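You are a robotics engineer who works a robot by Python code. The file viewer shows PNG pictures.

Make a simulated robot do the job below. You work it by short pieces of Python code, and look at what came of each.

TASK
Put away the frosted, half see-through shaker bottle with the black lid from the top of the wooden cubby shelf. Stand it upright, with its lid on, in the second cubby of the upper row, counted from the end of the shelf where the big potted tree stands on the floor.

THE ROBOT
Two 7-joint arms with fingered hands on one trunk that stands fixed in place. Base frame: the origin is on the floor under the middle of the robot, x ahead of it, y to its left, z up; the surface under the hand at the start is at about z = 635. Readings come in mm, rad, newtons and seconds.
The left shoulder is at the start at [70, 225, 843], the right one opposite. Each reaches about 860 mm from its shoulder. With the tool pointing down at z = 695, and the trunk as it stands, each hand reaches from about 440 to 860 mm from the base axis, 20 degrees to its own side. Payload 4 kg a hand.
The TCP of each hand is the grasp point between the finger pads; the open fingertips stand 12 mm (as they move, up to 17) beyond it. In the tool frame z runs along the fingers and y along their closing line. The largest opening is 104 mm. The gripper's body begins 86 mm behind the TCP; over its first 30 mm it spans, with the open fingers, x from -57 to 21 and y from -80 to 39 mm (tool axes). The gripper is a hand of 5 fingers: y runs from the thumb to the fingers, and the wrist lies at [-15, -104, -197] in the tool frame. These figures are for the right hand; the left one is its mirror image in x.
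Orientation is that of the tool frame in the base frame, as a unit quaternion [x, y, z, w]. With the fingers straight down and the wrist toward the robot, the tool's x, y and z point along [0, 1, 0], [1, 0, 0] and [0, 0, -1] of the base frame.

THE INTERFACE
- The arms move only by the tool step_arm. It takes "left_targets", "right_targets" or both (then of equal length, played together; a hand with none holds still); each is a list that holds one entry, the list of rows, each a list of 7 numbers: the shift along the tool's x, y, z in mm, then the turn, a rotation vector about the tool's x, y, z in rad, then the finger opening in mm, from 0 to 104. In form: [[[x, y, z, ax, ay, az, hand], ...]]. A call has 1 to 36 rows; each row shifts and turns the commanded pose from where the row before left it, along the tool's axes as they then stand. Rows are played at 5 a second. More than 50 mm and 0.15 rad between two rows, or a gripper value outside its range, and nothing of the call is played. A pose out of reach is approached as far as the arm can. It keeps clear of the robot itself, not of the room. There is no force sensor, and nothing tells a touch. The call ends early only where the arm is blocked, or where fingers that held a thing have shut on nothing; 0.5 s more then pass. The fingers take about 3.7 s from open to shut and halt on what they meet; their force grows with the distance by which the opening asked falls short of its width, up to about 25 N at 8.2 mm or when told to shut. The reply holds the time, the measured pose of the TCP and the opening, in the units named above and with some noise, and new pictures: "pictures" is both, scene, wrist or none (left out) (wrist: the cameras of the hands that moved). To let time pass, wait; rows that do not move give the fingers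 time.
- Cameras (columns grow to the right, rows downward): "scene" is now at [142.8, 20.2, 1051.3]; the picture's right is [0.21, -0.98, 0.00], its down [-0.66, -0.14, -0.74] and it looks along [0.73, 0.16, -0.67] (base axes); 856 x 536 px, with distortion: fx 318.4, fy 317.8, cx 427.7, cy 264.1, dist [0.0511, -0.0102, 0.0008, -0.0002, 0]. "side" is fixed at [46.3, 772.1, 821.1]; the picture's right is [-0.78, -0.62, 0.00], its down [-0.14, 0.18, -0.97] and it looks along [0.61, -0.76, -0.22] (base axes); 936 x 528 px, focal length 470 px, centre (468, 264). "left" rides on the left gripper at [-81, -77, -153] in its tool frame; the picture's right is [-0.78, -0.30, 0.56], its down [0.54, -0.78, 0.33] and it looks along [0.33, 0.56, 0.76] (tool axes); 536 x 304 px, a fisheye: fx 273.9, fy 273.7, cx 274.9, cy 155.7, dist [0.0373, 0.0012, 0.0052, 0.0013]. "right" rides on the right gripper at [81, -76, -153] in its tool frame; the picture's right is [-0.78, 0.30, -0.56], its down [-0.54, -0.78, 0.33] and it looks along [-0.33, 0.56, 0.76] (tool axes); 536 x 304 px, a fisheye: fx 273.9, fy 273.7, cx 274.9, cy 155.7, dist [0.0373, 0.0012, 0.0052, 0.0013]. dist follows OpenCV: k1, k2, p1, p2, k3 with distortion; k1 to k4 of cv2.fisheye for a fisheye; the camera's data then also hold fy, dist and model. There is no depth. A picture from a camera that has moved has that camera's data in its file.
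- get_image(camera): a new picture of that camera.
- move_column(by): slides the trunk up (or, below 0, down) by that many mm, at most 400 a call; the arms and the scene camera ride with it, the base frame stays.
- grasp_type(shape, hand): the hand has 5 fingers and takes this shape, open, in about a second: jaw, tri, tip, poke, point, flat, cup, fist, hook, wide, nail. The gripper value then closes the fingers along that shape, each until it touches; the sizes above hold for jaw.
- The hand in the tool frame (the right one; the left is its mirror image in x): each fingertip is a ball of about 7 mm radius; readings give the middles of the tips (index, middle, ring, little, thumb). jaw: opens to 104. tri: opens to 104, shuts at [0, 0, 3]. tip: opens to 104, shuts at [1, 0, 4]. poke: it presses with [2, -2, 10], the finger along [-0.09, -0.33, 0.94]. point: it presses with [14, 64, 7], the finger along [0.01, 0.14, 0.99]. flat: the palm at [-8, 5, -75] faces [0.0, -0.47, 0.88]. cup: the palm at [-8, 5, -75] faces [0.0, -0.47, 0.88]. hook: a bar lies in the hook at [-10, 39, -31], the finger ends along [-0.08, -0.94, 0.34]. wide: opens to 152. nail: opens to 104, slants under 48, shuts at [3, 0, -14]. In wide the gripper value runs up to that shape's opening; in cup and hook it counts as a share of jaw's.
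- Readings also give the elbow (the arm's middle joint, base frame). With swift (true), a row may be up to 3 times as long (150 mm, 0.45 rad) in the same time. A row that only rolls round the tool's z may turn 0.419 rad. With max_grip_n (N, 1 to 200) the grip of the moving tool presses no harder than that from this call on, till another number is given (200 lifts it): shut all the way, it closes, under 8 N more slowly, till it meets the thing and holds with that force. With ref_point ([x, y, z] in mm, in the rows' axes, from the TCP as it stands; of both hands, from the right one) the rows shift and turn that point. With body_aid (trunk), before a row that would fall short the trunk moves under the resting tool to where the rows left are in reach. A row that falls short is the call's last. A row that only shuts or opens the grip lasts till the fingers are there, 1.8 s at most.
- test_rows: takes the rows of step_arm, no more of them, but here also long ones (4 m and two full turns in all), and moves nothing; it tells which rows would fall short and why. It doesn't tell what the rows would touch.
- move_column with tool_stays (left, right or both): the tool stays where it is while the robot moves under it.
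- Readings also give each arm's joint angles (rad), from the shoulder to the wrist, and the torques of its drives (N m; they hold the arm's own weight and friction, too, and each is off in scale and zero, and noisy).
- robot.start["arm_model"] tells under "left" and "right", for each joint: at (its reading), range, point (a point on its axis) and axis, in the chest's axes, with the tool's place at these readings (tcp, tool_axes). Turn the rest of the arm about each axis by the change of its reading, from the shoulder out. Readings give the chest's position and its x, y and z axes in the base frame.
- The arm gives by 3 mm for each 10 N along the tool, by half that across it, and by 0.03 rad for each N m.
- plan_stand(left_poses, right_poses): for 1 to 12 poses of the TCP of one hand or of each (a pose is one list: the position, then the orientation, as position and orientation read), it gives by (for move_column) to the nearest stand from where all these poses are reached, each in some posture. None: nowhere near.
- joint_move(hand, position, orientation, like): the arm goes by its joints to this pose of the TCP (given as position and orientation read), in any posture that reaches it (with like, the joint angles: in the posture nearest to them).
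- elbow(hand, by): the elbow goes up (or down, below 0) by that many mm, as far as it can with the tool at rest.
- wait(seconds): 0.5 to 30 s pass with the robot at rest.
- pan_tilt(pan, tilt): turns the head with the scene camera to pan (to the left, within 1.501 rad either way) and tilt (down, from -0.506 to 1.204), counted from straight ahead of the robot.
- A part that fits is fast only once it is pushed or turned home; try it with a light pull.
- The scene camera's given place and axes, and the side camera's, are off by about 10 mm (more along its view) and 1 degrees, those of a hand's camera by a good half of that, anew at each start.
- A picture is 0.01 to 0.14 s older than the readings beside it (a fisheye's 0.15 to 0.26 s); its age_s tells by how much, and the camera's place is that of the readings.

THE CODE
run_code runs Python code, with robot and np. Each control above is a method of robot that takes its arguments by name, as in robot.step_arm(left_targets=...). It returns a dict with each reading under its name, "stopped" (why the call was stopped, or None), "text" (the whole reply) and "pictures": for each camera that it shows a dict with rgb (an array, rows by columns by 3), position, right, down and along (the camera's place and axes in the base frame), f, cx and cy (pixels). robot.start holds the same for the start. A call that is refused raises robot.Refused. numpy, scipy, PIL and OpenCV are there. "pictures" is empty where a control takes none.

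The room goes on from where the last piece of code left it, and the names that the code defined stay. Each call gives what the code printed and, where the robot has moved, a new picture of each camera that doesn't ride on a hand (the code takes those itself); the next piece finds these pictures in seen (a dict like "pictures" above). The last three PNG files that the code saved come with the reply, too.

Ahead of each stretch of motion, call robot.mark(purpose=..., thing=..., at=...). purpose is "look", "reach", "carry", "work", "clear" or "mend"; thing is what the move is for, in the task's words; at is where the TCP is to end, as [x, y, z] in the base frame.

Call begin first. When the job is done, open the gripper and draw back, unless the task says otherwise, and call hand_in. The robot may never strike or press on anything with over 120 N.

Request:
begin()

```text
The code runs in /workdir/runs/start0.
time_s: 0.0
left_position: [452.1, 412.0, 914.4]
left_orientation: [0.707, 0.707, 0.0, 0.0]
left_finger_gap: 103.8
left_shape: jaw
left_fingertips: [[-6.3, 57.7, 2.5], [11.2, 58.6, 3.7], [27.3, 60.1, 0.2], [43.3, 56.7, -19.0], [0.0, -58.8, 2.6]]
left_joint angles: [1.492, 1.157, -0.487, 1.775, 1.367, -2.011, 0.421]
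left_joint torques: [9.64, 1.14, 4.17, -0.58, -0.24, 0.62, -0.03]
left_elbow: [211.3, 523.6, 851.7]
right_position: [609.3, -40.5, 822.1]
right_orientation: [0.707, 0.707, 0.0, 0.001]
right_finger_gap: 103.4
right_shape: jaw
right_fingertips: [[5.6, 58.7, 3.3], [-11.0, 58.9, 4.2], [-28.0, 58.5, 0.5], [-43.1, 56.9, -19.0], [0.4, -59.0, 2.5]]
right_joint angles: [1.471, 0.192, -0.845, 1.489, 0.74, -1.913, 0.864]
right_joint torques: [17.83, -1.24, 3.27, 1.51, -0.57, 0.42, 0.38]
right_elbow: [398.3, -272.9, 825.8]
trunk travel left (down, up): [-338.0, 602.0]
chest position: [1.3, 0.4, 843.8]
chest axes: [[1.0, -0.0002, -0.0002], [0.0002, 1.0, -0.0002], [0.0002, 0.0002, 1.0]]
head pan, tilt: [0.213, 0.735]
at 0 s; pictures: scene, side
```

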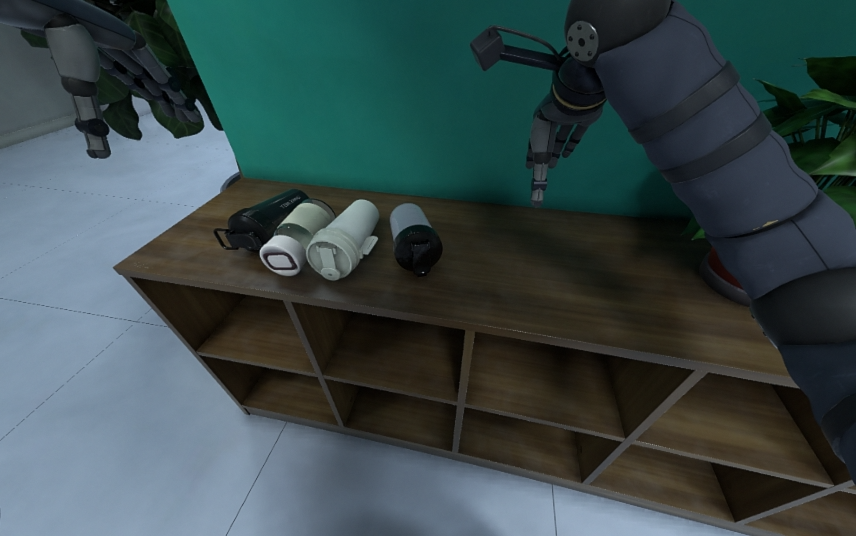

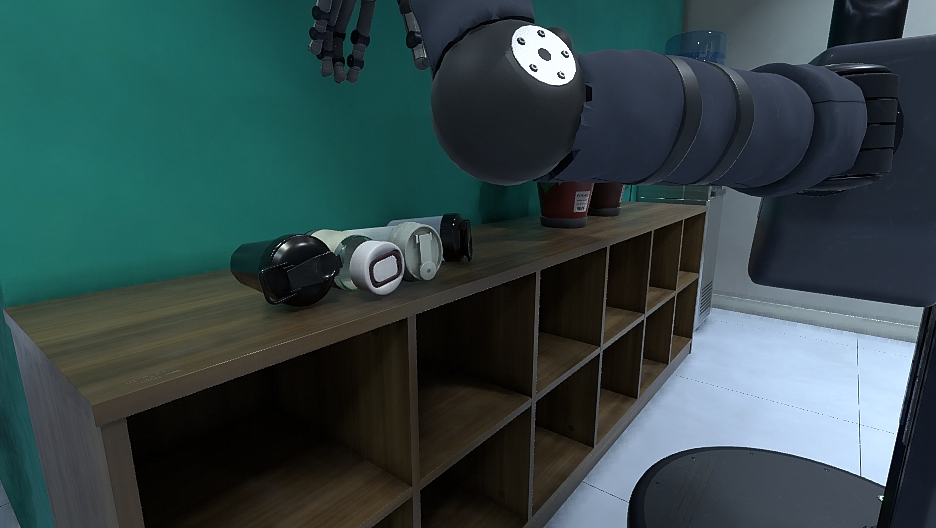

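```python
import cv2, json
from PIL import Image
s=robot.start
print(s.keys())
print(json.dumps(s['arm_model'],default=lambda o: np.array(o).tolist()))
for k,v in s['pictures'].items():
    print(k,{a:b for a,b in v.items() if a!='rgb'})
def crop(p,box,name,sc=5):
    im=Image.fromarray(p['rgb'] if isinstance(p,dict) else p).crop(box)
    im=im.resize((im.width*sc,im.height*sc),Image.BICUBIC); im.save(name)
crop(s['pictures']['scene'],(200,170,480,320),'a.png',4)
crop(s['pictures']['side'],(220,180,520,330),'b.png',4)
```

```text
dict_keys(['stopped', 'text', 'time_s', 'left_position', 'left_orientation', 'left_finger_gap', 'left_shape', 'left_fingertips', 'left_joint angles', 'left_joint torques', 'left_elbow', 'right_position', 'right_orientation', 'right_finger_gap', 'right_shape', 'right_fingertips', 'right_joint angles', 'right_joint torques', 'right_elbow', 'trunk travel left (down, up)', 'chest position', 'chest axes', 'head pan, tilt', 'pictures', 'arm_model'])
{"left": {"at": [1.49313, 1.15785, -0.48642, 1.77517, 1.36729, -2.0101, 0.4208], "range": [[-1.15192, 2.96706], [-0.40143, 2.56563], [-2.56563, 2.56563], [0.03491, 2.51327], [-2.86234, 2.86234], [-2.00713, 2.00713], [-3.00197, 3.00197]], "point": [[69.9, 154.9, 0.1], [69.9, 224.9, 0.1], [109.5, 315.5, -2.9], [211.8, 523.4, 6.9], [261.7, 503.9, 92.7], [346.8, 425.9, 269.1], [379.9, 425.9, 225.2]], "axis": [[0.0, -1.0, -0.0002], [0.0775, -0.0002, 0.997], [-0.4001, -0.9159, 0.0309], [0.7711, -0.3547, -0.5288], [-0.4038, 0.3698, -0.8368], [-0.3263, -0.9127, -0.2459], [-0.6018, 0.0, 0.7986]], "slides": [false, false, false, false, false, false, false], "tcp": [451.3, 410.9, 71.9], "tool_axes": [[0.0001, 1.0, 0.0001], [1.0, -0.0001, 0.0], [0.0, 0.0001, -1.0]]}, "right": {"at": [1.47184, 0.19129, -0.84456, 1.48877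, 0.74089, -1.9134, 0.86341], "range": [[-1.15192, 2.96706], [-0.40143, 2.56563], [-2.56563, 2.56563], [0.03491, 2.51327], [-2.86234, 2.86234], [-2.00713, 2.00713], [-3.00197, 3.00197]], "point": [[69.9, -155.1, 0.1], [69.9, -225.1, 0.0], [166.6, -244.0, -9.6], [396.4, -273.2, -19.0], [443.9, -207.2, 41.2], [504.3, -56.3, 175.4], [537.4, -56.2, 131.5]], "axis": [[0.0, -1.0, -0.0002], [-0.0987, 0.0002, -0.9951], [0.977, -0.1901, -0.0969], [-0.0518, -0.6521, 0.7564], [0.2864, 0.7159, 0.6368], [0.6074, -0.6496, 0.4572], [0.6017, 0.0004, -0.7988]], "slides": [false, false, false, false, false, false, false], "tcp": [608.7, -41.2, -21.9], "tool_axes": [[-0.0005, 1.0, 0.0002], [1.0, 0.0005, -0.0002], [-0.0002, 0.0002, -1.0]]}}
scene {'position': array([ 142.8,   20.2, 1051.3]), 'right': array([ 2.113e-01, -9.774e-01,  1.000e-04]), 'down': array([-0.6553, -0.1418, -0.742 ]), 'along': array([ 0.7252,  0.1567, -0.6704]), 'f': 318.4, 'cx': 427.7, 'cy': 264.1, 'fy': 317.8, 'dist': array([ 0.0511, -0.0102,  0.0008, -0.0002,  0.    ]), 'model': 'radial', 'age_s': 0.107}
right {'position': array([532. ,  38.9, 975.7]), 'right': array([ 0.2962, -0.7759,  0.5569]), 'down': array([-0.7765, -0.5353, -0.3327]), 'along': array([ 0.5562, -0.3339, -0.761 ]), 'f': 273.9, 'cx': 274.9, 'cy': 155.7, 'fy': 273.7, 'dist': array([0.0373, 0.0012, 0.0052, 0.0013]), 'model': 'fisheye', 'age_s': 0.207}
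left {'position': array([ 376.4,  330. , 1067. ]), 'right': array([-0.2963, -0.7761, -0.5567]), 'down': array([-0.777 ,  0.5348, -0.3321]), 'along': array([ 0.5555,  0.3341, -0.7615]), 'f': 273.9, 'cx': 274.9, 'cy': 155.7, 'fy': 273.7, 'dist': array([0.0373, 0.0012, 0.0052, 0.0013]), 'model': 'fisheye', 'age_s': 0.205}
side {'position': array([ 46.3, 772.1, 821.1]), 'right': array([-0.7826, -0.6225,  0.    ]), 'down': array([-0.1393,  0.1752, -0.9746]), 'along': array([ 0.6067, -0.7628, -0.2238]), 'f': 470.4, 'cx': 468.0, 'cy': 264.0, 'age_s': 0.109}
at 0 s; pictures: a.png, b.png
```

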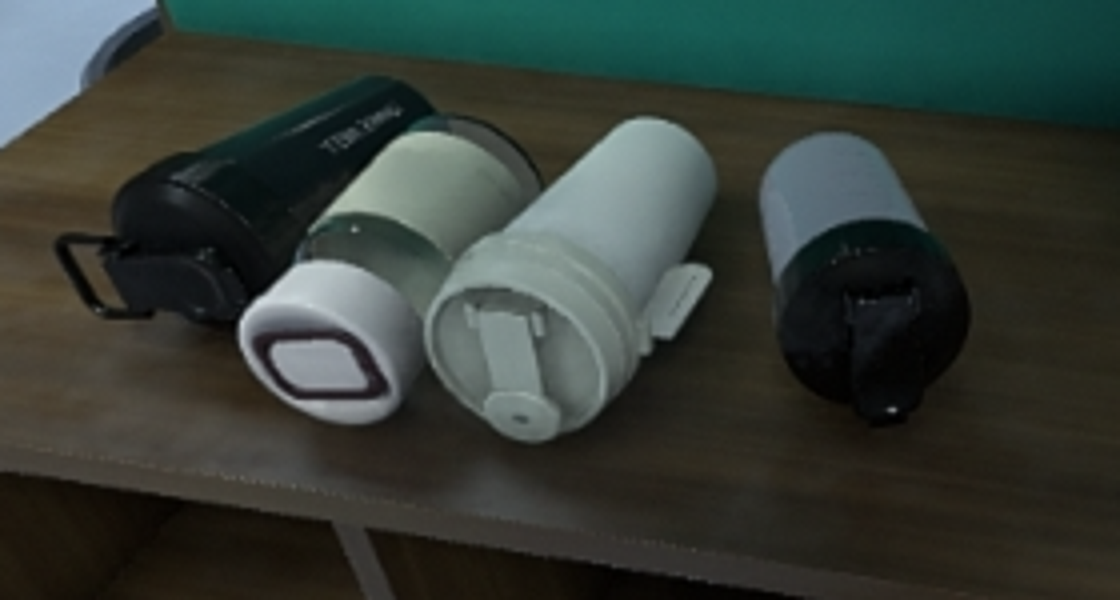

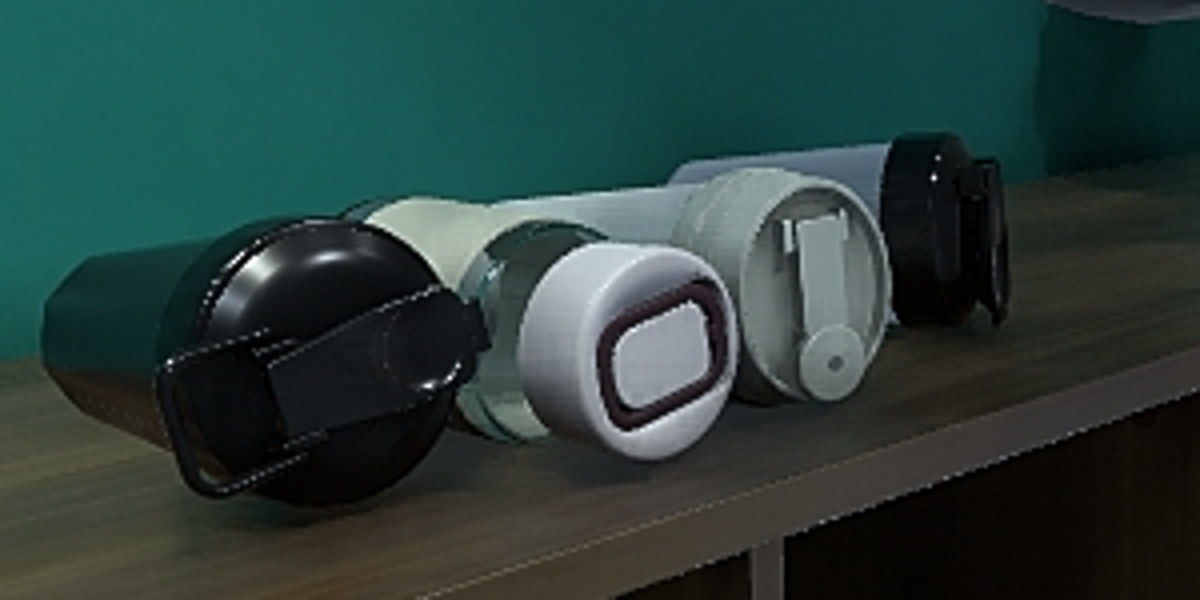

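```python
P=s['pictures']
crop(P['left'],(0,0,536,304),'a.png',3)
crop(P['right'],(0,0,536,304),'b.png',3)
crop(P['scene'],(0,0,856,536),'c.png',2)
```

```text
at 0 s; pictures: a.png, b.png, c.png
```

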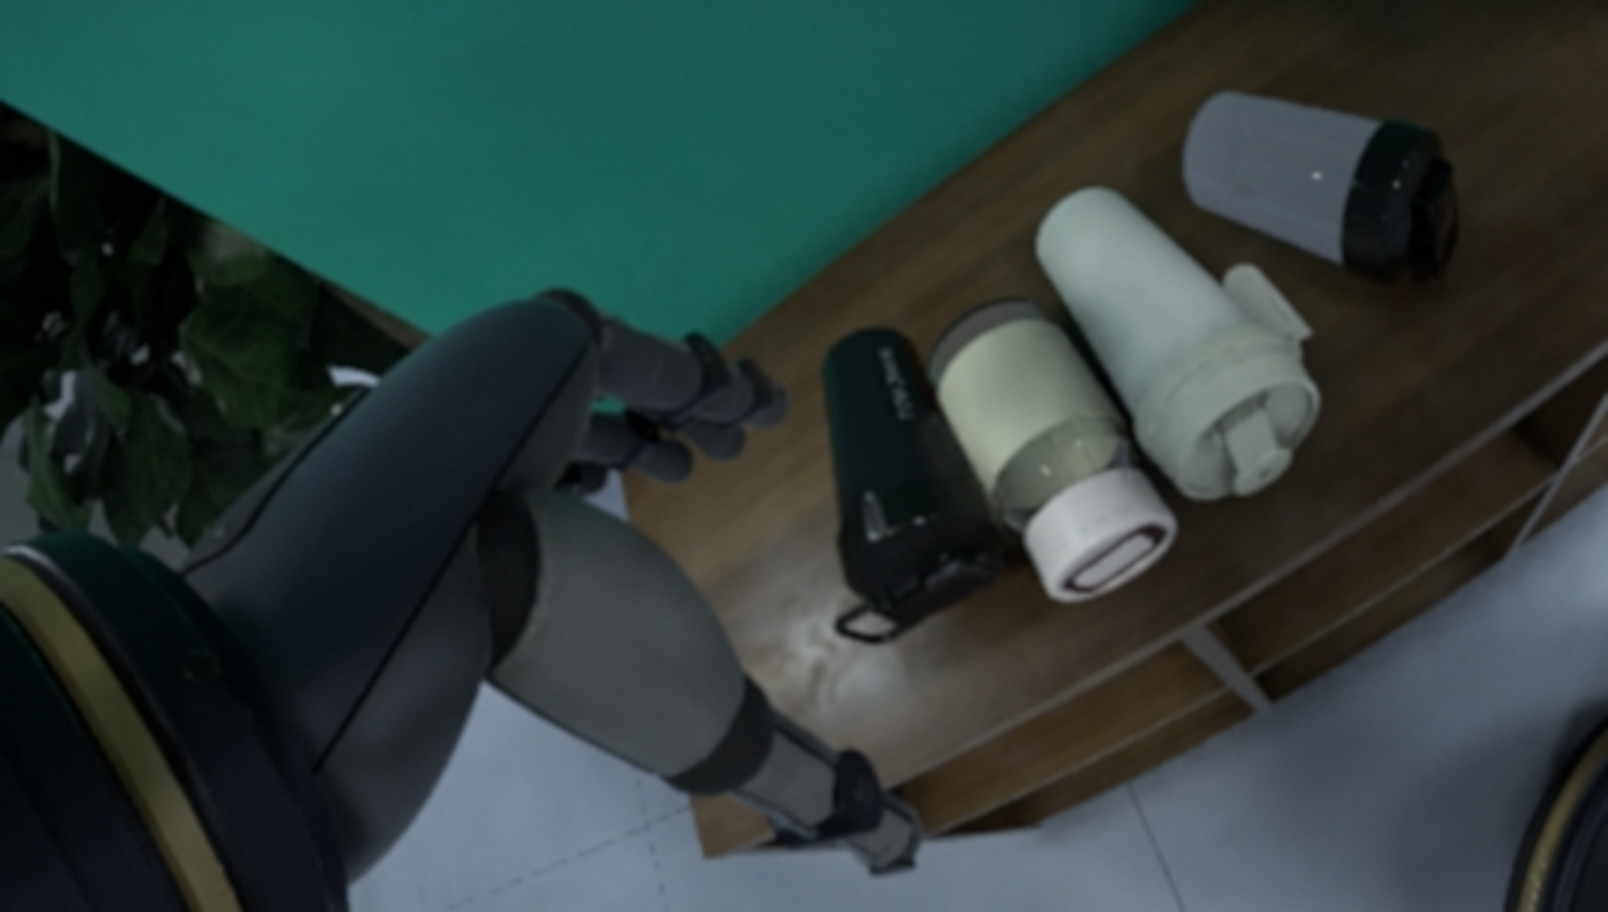

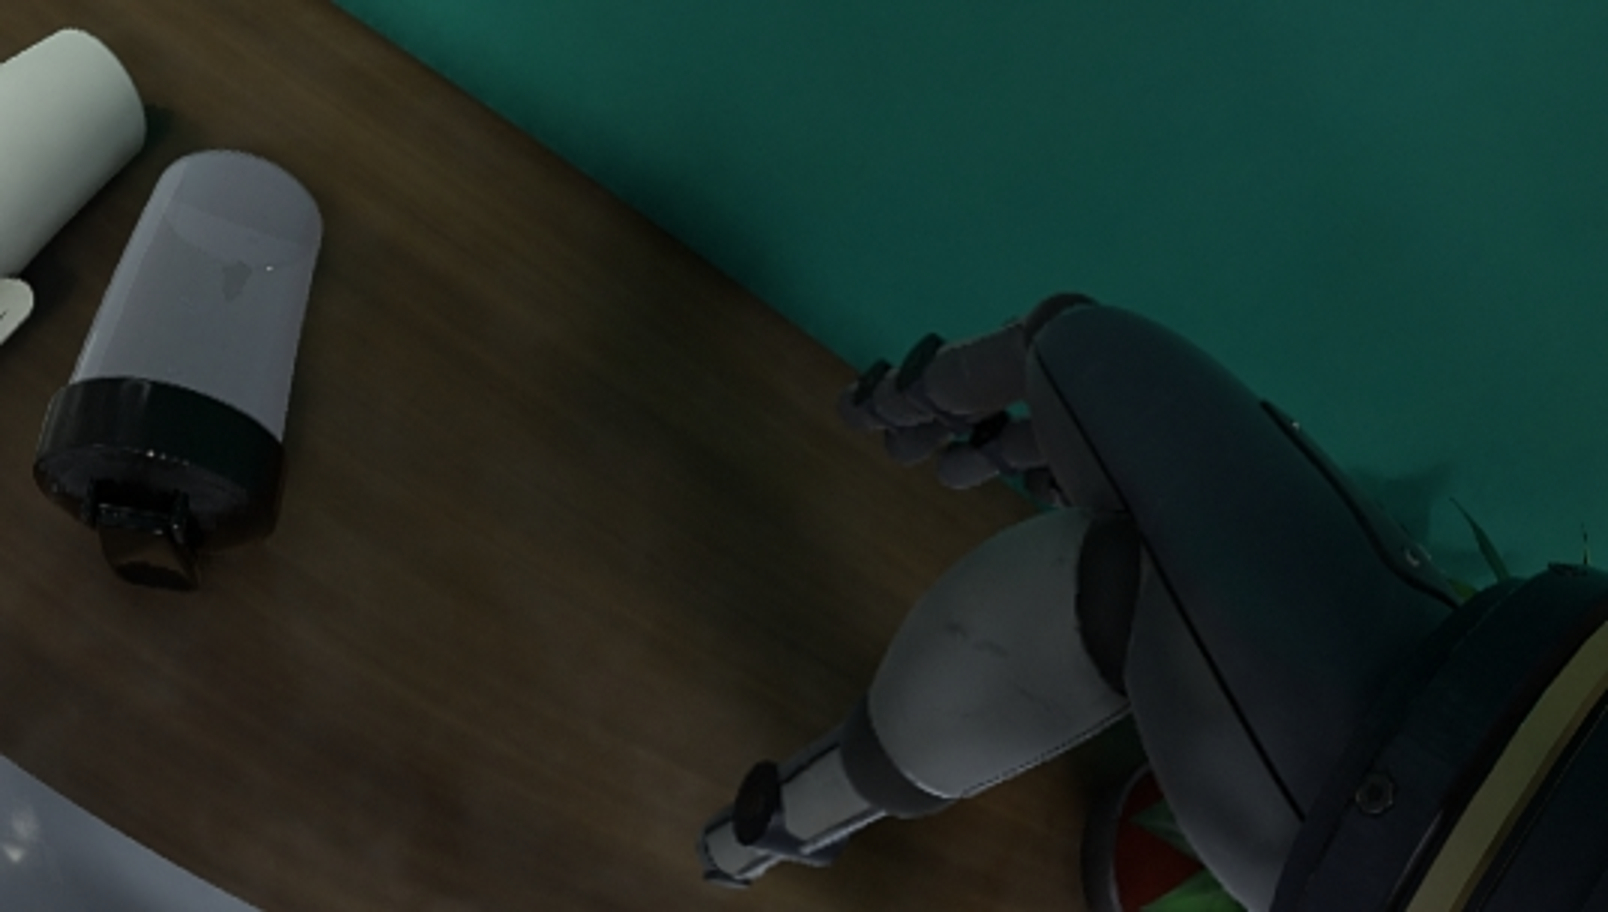

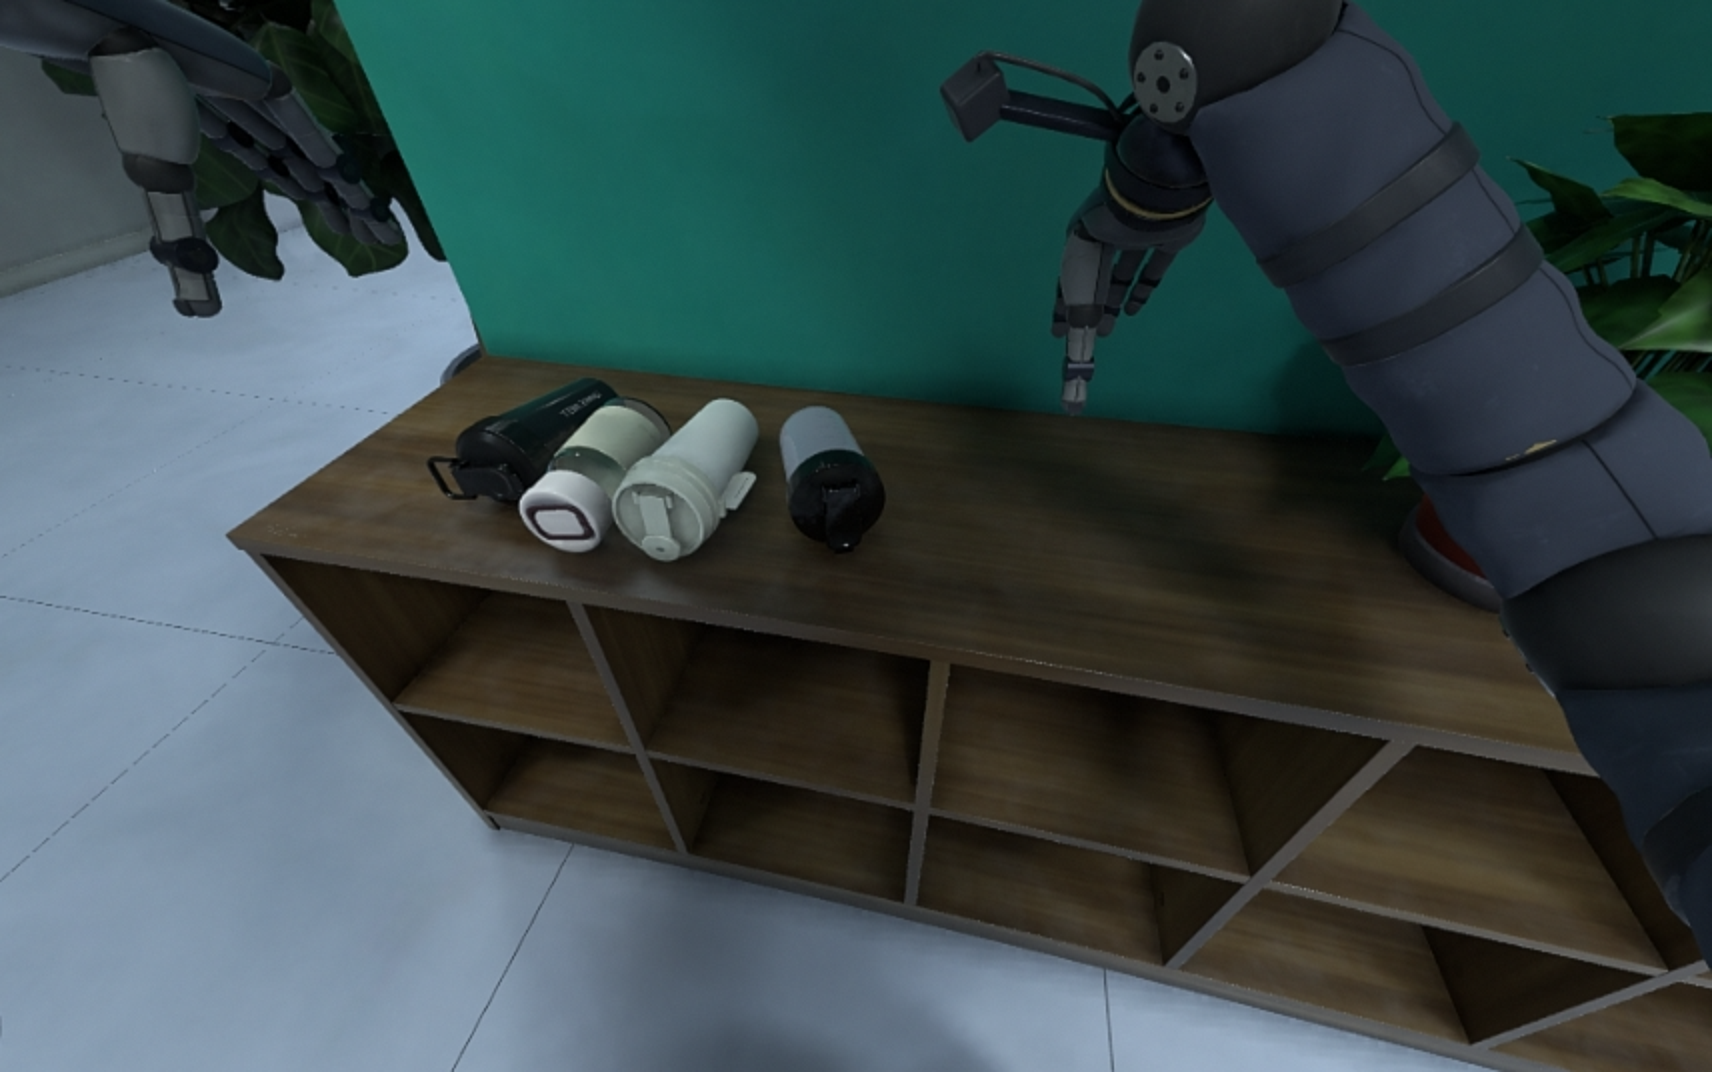

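```python
from scipy.spatial.transform import Rotation as Rot
from scipy.optimize import least_squares
np.set_printoptions(precision=3,suppress=True,linewidth=160)
def K(p): return np.array([[p['f'],0,p['cx']],[0,p.get('fy',p['f']),p['cy']],[0,0,1.]])
def Rc(p): return np.stack([p['right'],p['down'],p['along']],1)
def ray(p,u,v):
    pt=np.array([[[u,v]]],float)
    if p.get('model')=='fisheye': n=cv2.fisheye.undistortPoints(pt,K(p),np.array(p['dist'],float))[0,0]
    elif 'dist' in p: n=cv2.undistortPointsIter(pt,K(p),np.array(p['dist'],float),None,None,(3,100,1e-9))[0,0]
    else: n=np.array([(u-p['cx'])/p['f'],(v-p['cy'])/p['f']])
    d=Rc(p)@np.array([n[0],n[1],1]); return np.array(p['position'],float),d/np.linalg.norm(d)
def proj(p,X):
    X=np.atleast_2d(np.array(X,float)); c=(X-p['position'])@Rc(p)
    if p.get('model')=='fisheye': return cv2.fisheye.projectPoints(c[None].copy(),np.zeros(3),np.zeros(3),K(p),np.array(p['dist'],float))[0][0]
    return cv2.projectPoints(c,np.zeros(3),np.zeros(3),K(p),np.array(p.get('dist',np.zeros(5)),float))[0][:,0]
def onplane(p,u,v,val,ax=2):
    o,d=ray(p,u,v); return o+d*(val-o[ax])/d[ax]
def tri(obs):
    A=np.zeros((3,3));b=np.zeros(3);rs=[ray(*o) for o in obs]
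    for o,d in rs:
        M=np.eye(3)-np.outer(d,d);A+=M;b+=M@o
    X=np.linalg.solve(A,b); return X,[round(np.linalg.norm(np.cross(X-o,d)),1) for o,d in rs]
sc,sd,L,Rr=P['scene'],P['side'],P['left'],P['right']
print('front left corner',tri([(sc,114,268),(sd,94,405),(L,705/3,857/3)]))
print('back left',tri([(sc,241,177.5),(sd,4,308)]))
print('div1 top',tri([(sc,287,300.5),(sd,411.5,316),(L,1190/3,632/3)]))
print('div2 top',tri([(sc,470,331),(sd,538.5,272)]))
print('div3 top',tri([(sc,701,371),(sd,608.5,247)]))
print('div1 mid',tri([(sc,320,375),(sd,416,487),(L,1245/3,681/3)]))
print('div2 mid',tri([(sc,461,404),(sd,534,400)]))
print('div3 mid',tri([(sc,629,440),(sd,601.5,349)]))
for uv in [(114,268),(287,293),(470,322),(701,360),(241,177.5),(450,198),(650,218)]:
    print(uv,onplane(sc,*uv,635))
for uv in [(0,753/3),(262/3,910/3),(330/3,0),(850/3,368/3)]:
    print(uv,onplane(Rr,*uv,635))
for uv in [(705/3,857/3),(1190/3,620/3),(1606/3,345/3),(1195/3,0),(720/3,345/3)]:
    print(uv,onplane(L,*uv,635))
```

```text
front left corner (array([473.166, 697.397, 633.623]), [np.float64(9.6), np.float64(3.3), np.float64(8.9)])
back left (array([836.067, 694.281, 635.401]), [np.float64(3.7), np.float64(3.7)])
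div1 top (array([474.417, 357.357, 611.35 ]), [np.float64(5.7), np.float64(3.8), np.float64(6.2)])
div2 top (array([474.755,  19.274, 608.274]), [np.float64(1.4), np.float64(1.4)])
div3 top (array([ 479.767, -323.04 ,  604.881]), [np.float64(0.0), np.float64(0.0)])
div1 mid (array([473.919, 354.92 , 348.34 ]), [np.float64(6.3), np.float64(3.8), np.float64(5.1)])
div2 mid (array([475.111,  16.405, 342.528]), [np.float64(2.7), np.float64(2.7)])
div3 mid (array([ 480.428, -327.108,  336.632]), [np.float64(1.1), np.float64(1.1)])
(114, 268) [460.146 684.16  635.   ]
(287, 293) [466.903 342.965 635.   ]
(470, 322) [470.687  20.948 635.   ]
(701, 360) [ 476.113 -306.848  635.   ]
(241, 177.5) [830.316 688.379 635.   ]
(450, 198) [849.068 115.186 635.   ]
(650, 218) [ 852.574 -341.707  635.   ]
(0, 251.0) [473.967 146.553 635.   ]
(87.33333333333333, 303.3333333333333) [474.739  34.496 635.   ]
(110.0, 0) [852.21  269.169 635.   ]
(283.3333333333333, 122.66666666666667) [ 851.427 -103.009  635.   ]
(235.0, 285.6666666666667) [480.692 703.711 635.   ]
(396.6666666666667, 206.66666666666666) [478.488 357.794 635.   ]
(535.3333333333334, 115.0) [474.732  87.844 635.   ]
(398.3333333333333, 0) [853.348 100.907 635.   ]
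(240.0, 115.0) [856.179 568.813 635.   ]
at 0 s; pictures: none, as the robot has not moved
```

```python
from PIL import ImageDraw
def gcrop(p,box,name,sc=8,gam=0.6,step=10,pts=None,ret=False):
    rgb=p['rgb']; rgb=(255*(rgb/255.)**gam).astype(np.uint8)
    im=Image.fromarray(rgb).crop(box); im=im.resize((im.width*sc,im.height*sc),Image.BICUBIC)
    d=ImageDraw.Draw(im)
    for x in range((box[0]//step+1)*step,box[2],step):
        X=(x-box[0]+.5)*sc; d.line([X,0,X,8],fill='yellow'); d.text((X+2,8),str(x),fill='yellow')
        for y in range((box[1]//step+1)*step,box[3],step):
            Y=(y-box[1]+.5)*sc; d.ellipse([X-1,Y-1,X+1,Y+1],fill='yellow')
    for y in range((box[1]//step+1)*step,box[3],step):
        Y=(y-box[1]+.5)*sc; d.text((2,Y-5),str(y),fill='yellow')
    if pts is not None:
        for u,v in pts:
            X=(u-box[0]+.5)*sc;Y=(v-box[1]+.5)*sc; d.ellipse([X-1,Y-1,X+1,Y+1],fill='red')
    if ret: return im
    im.save(name)
gcrop(Rr,(0,35,130,205),'a.png',6)
gcrop(L,(380,15,500,125),'b.png',9)
gcrop(sc,(360,190,460,290),'c.png',10)
```

```text
at 0 s; pictures: a.png, b.png, c.png
```

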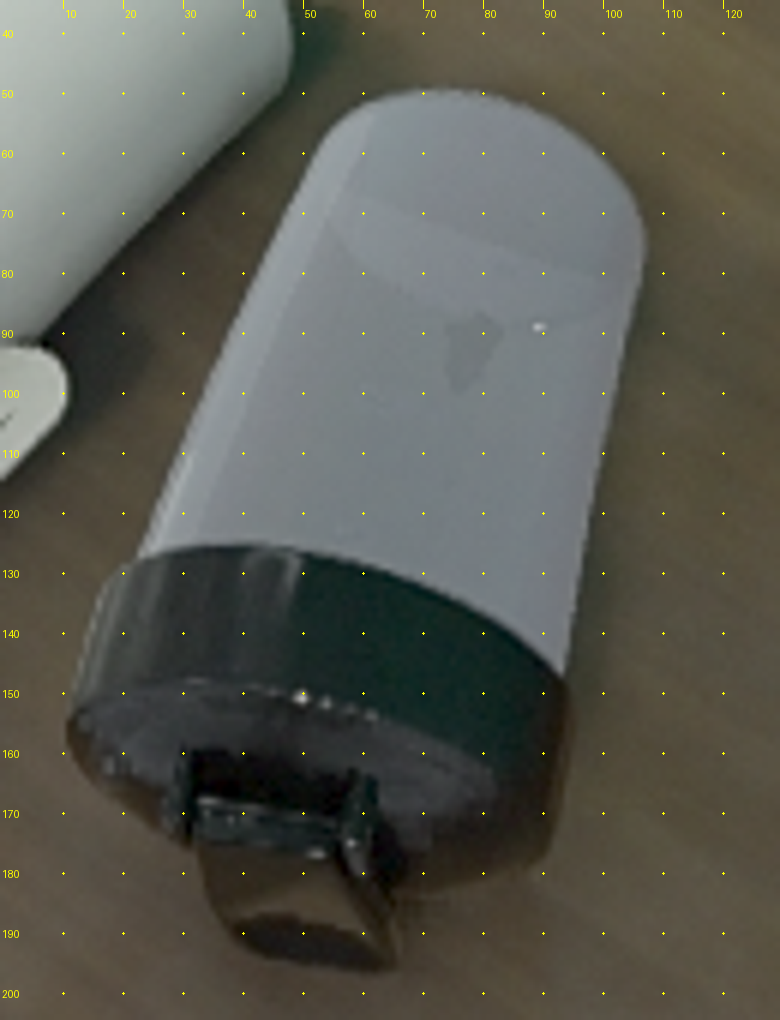

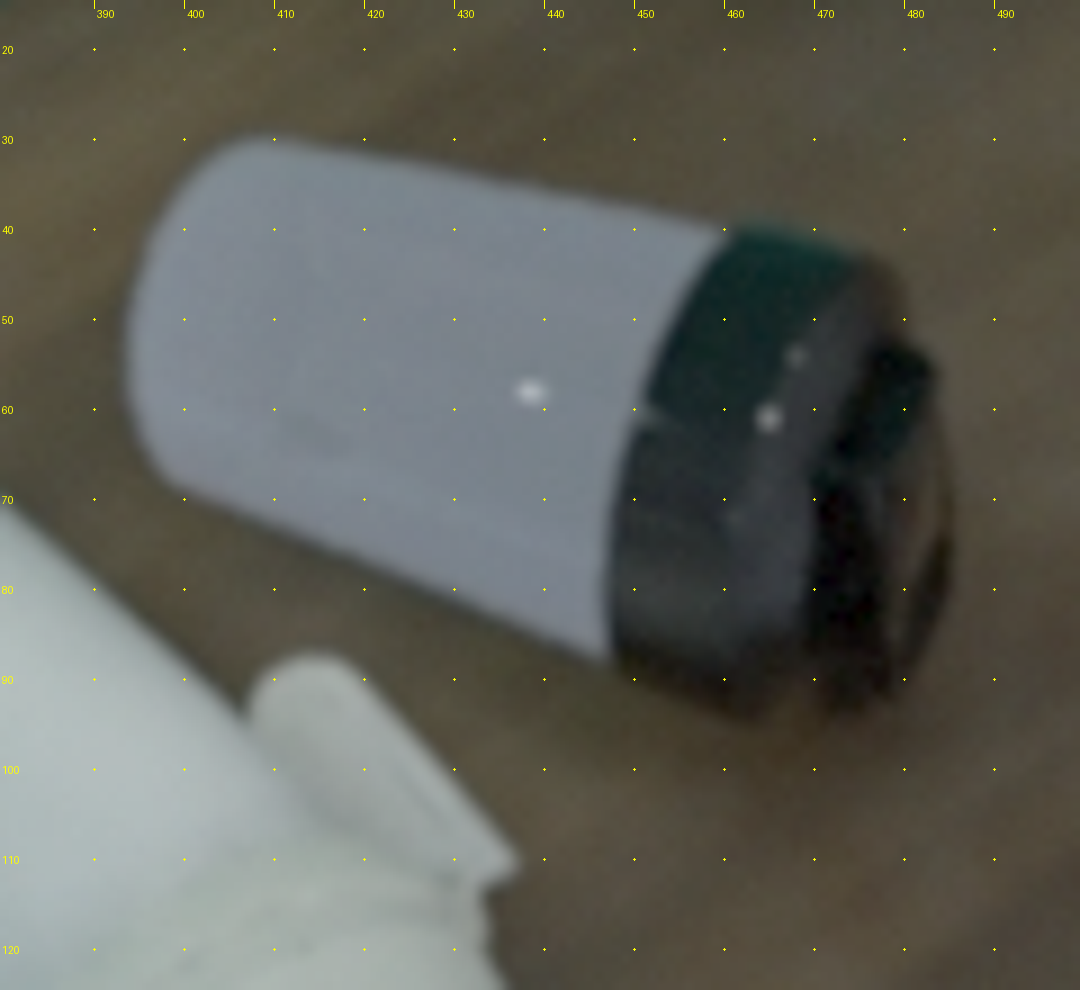

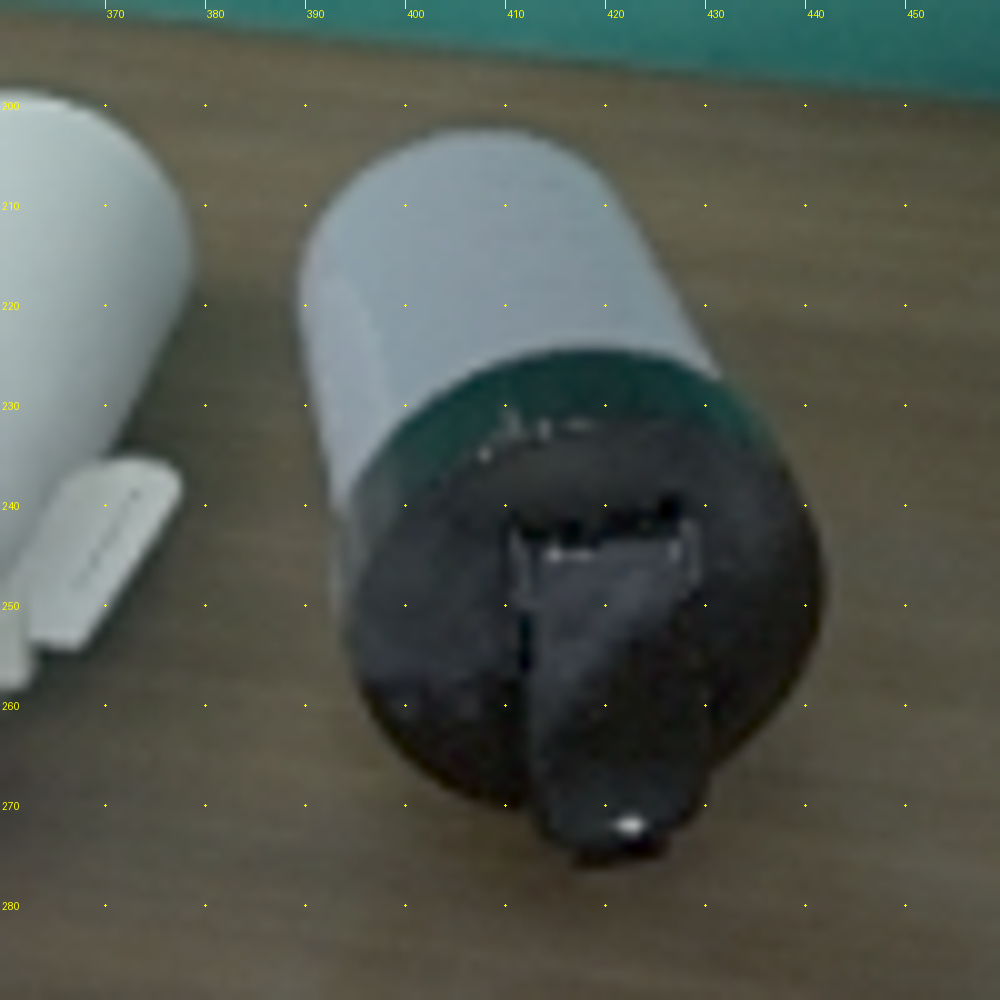

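```python
gcrop(sc,(260,270,500,470),'a.png',6,gam=0.5)
gcrop(sd,(370,200,570,350),'b.png',7,gam=0.5)
gcrop(sd,(390,360,570,528),'c.png',6,gam=0.5)
```

```text
at 0 s; pictures: a.png, b.png, c.png
```

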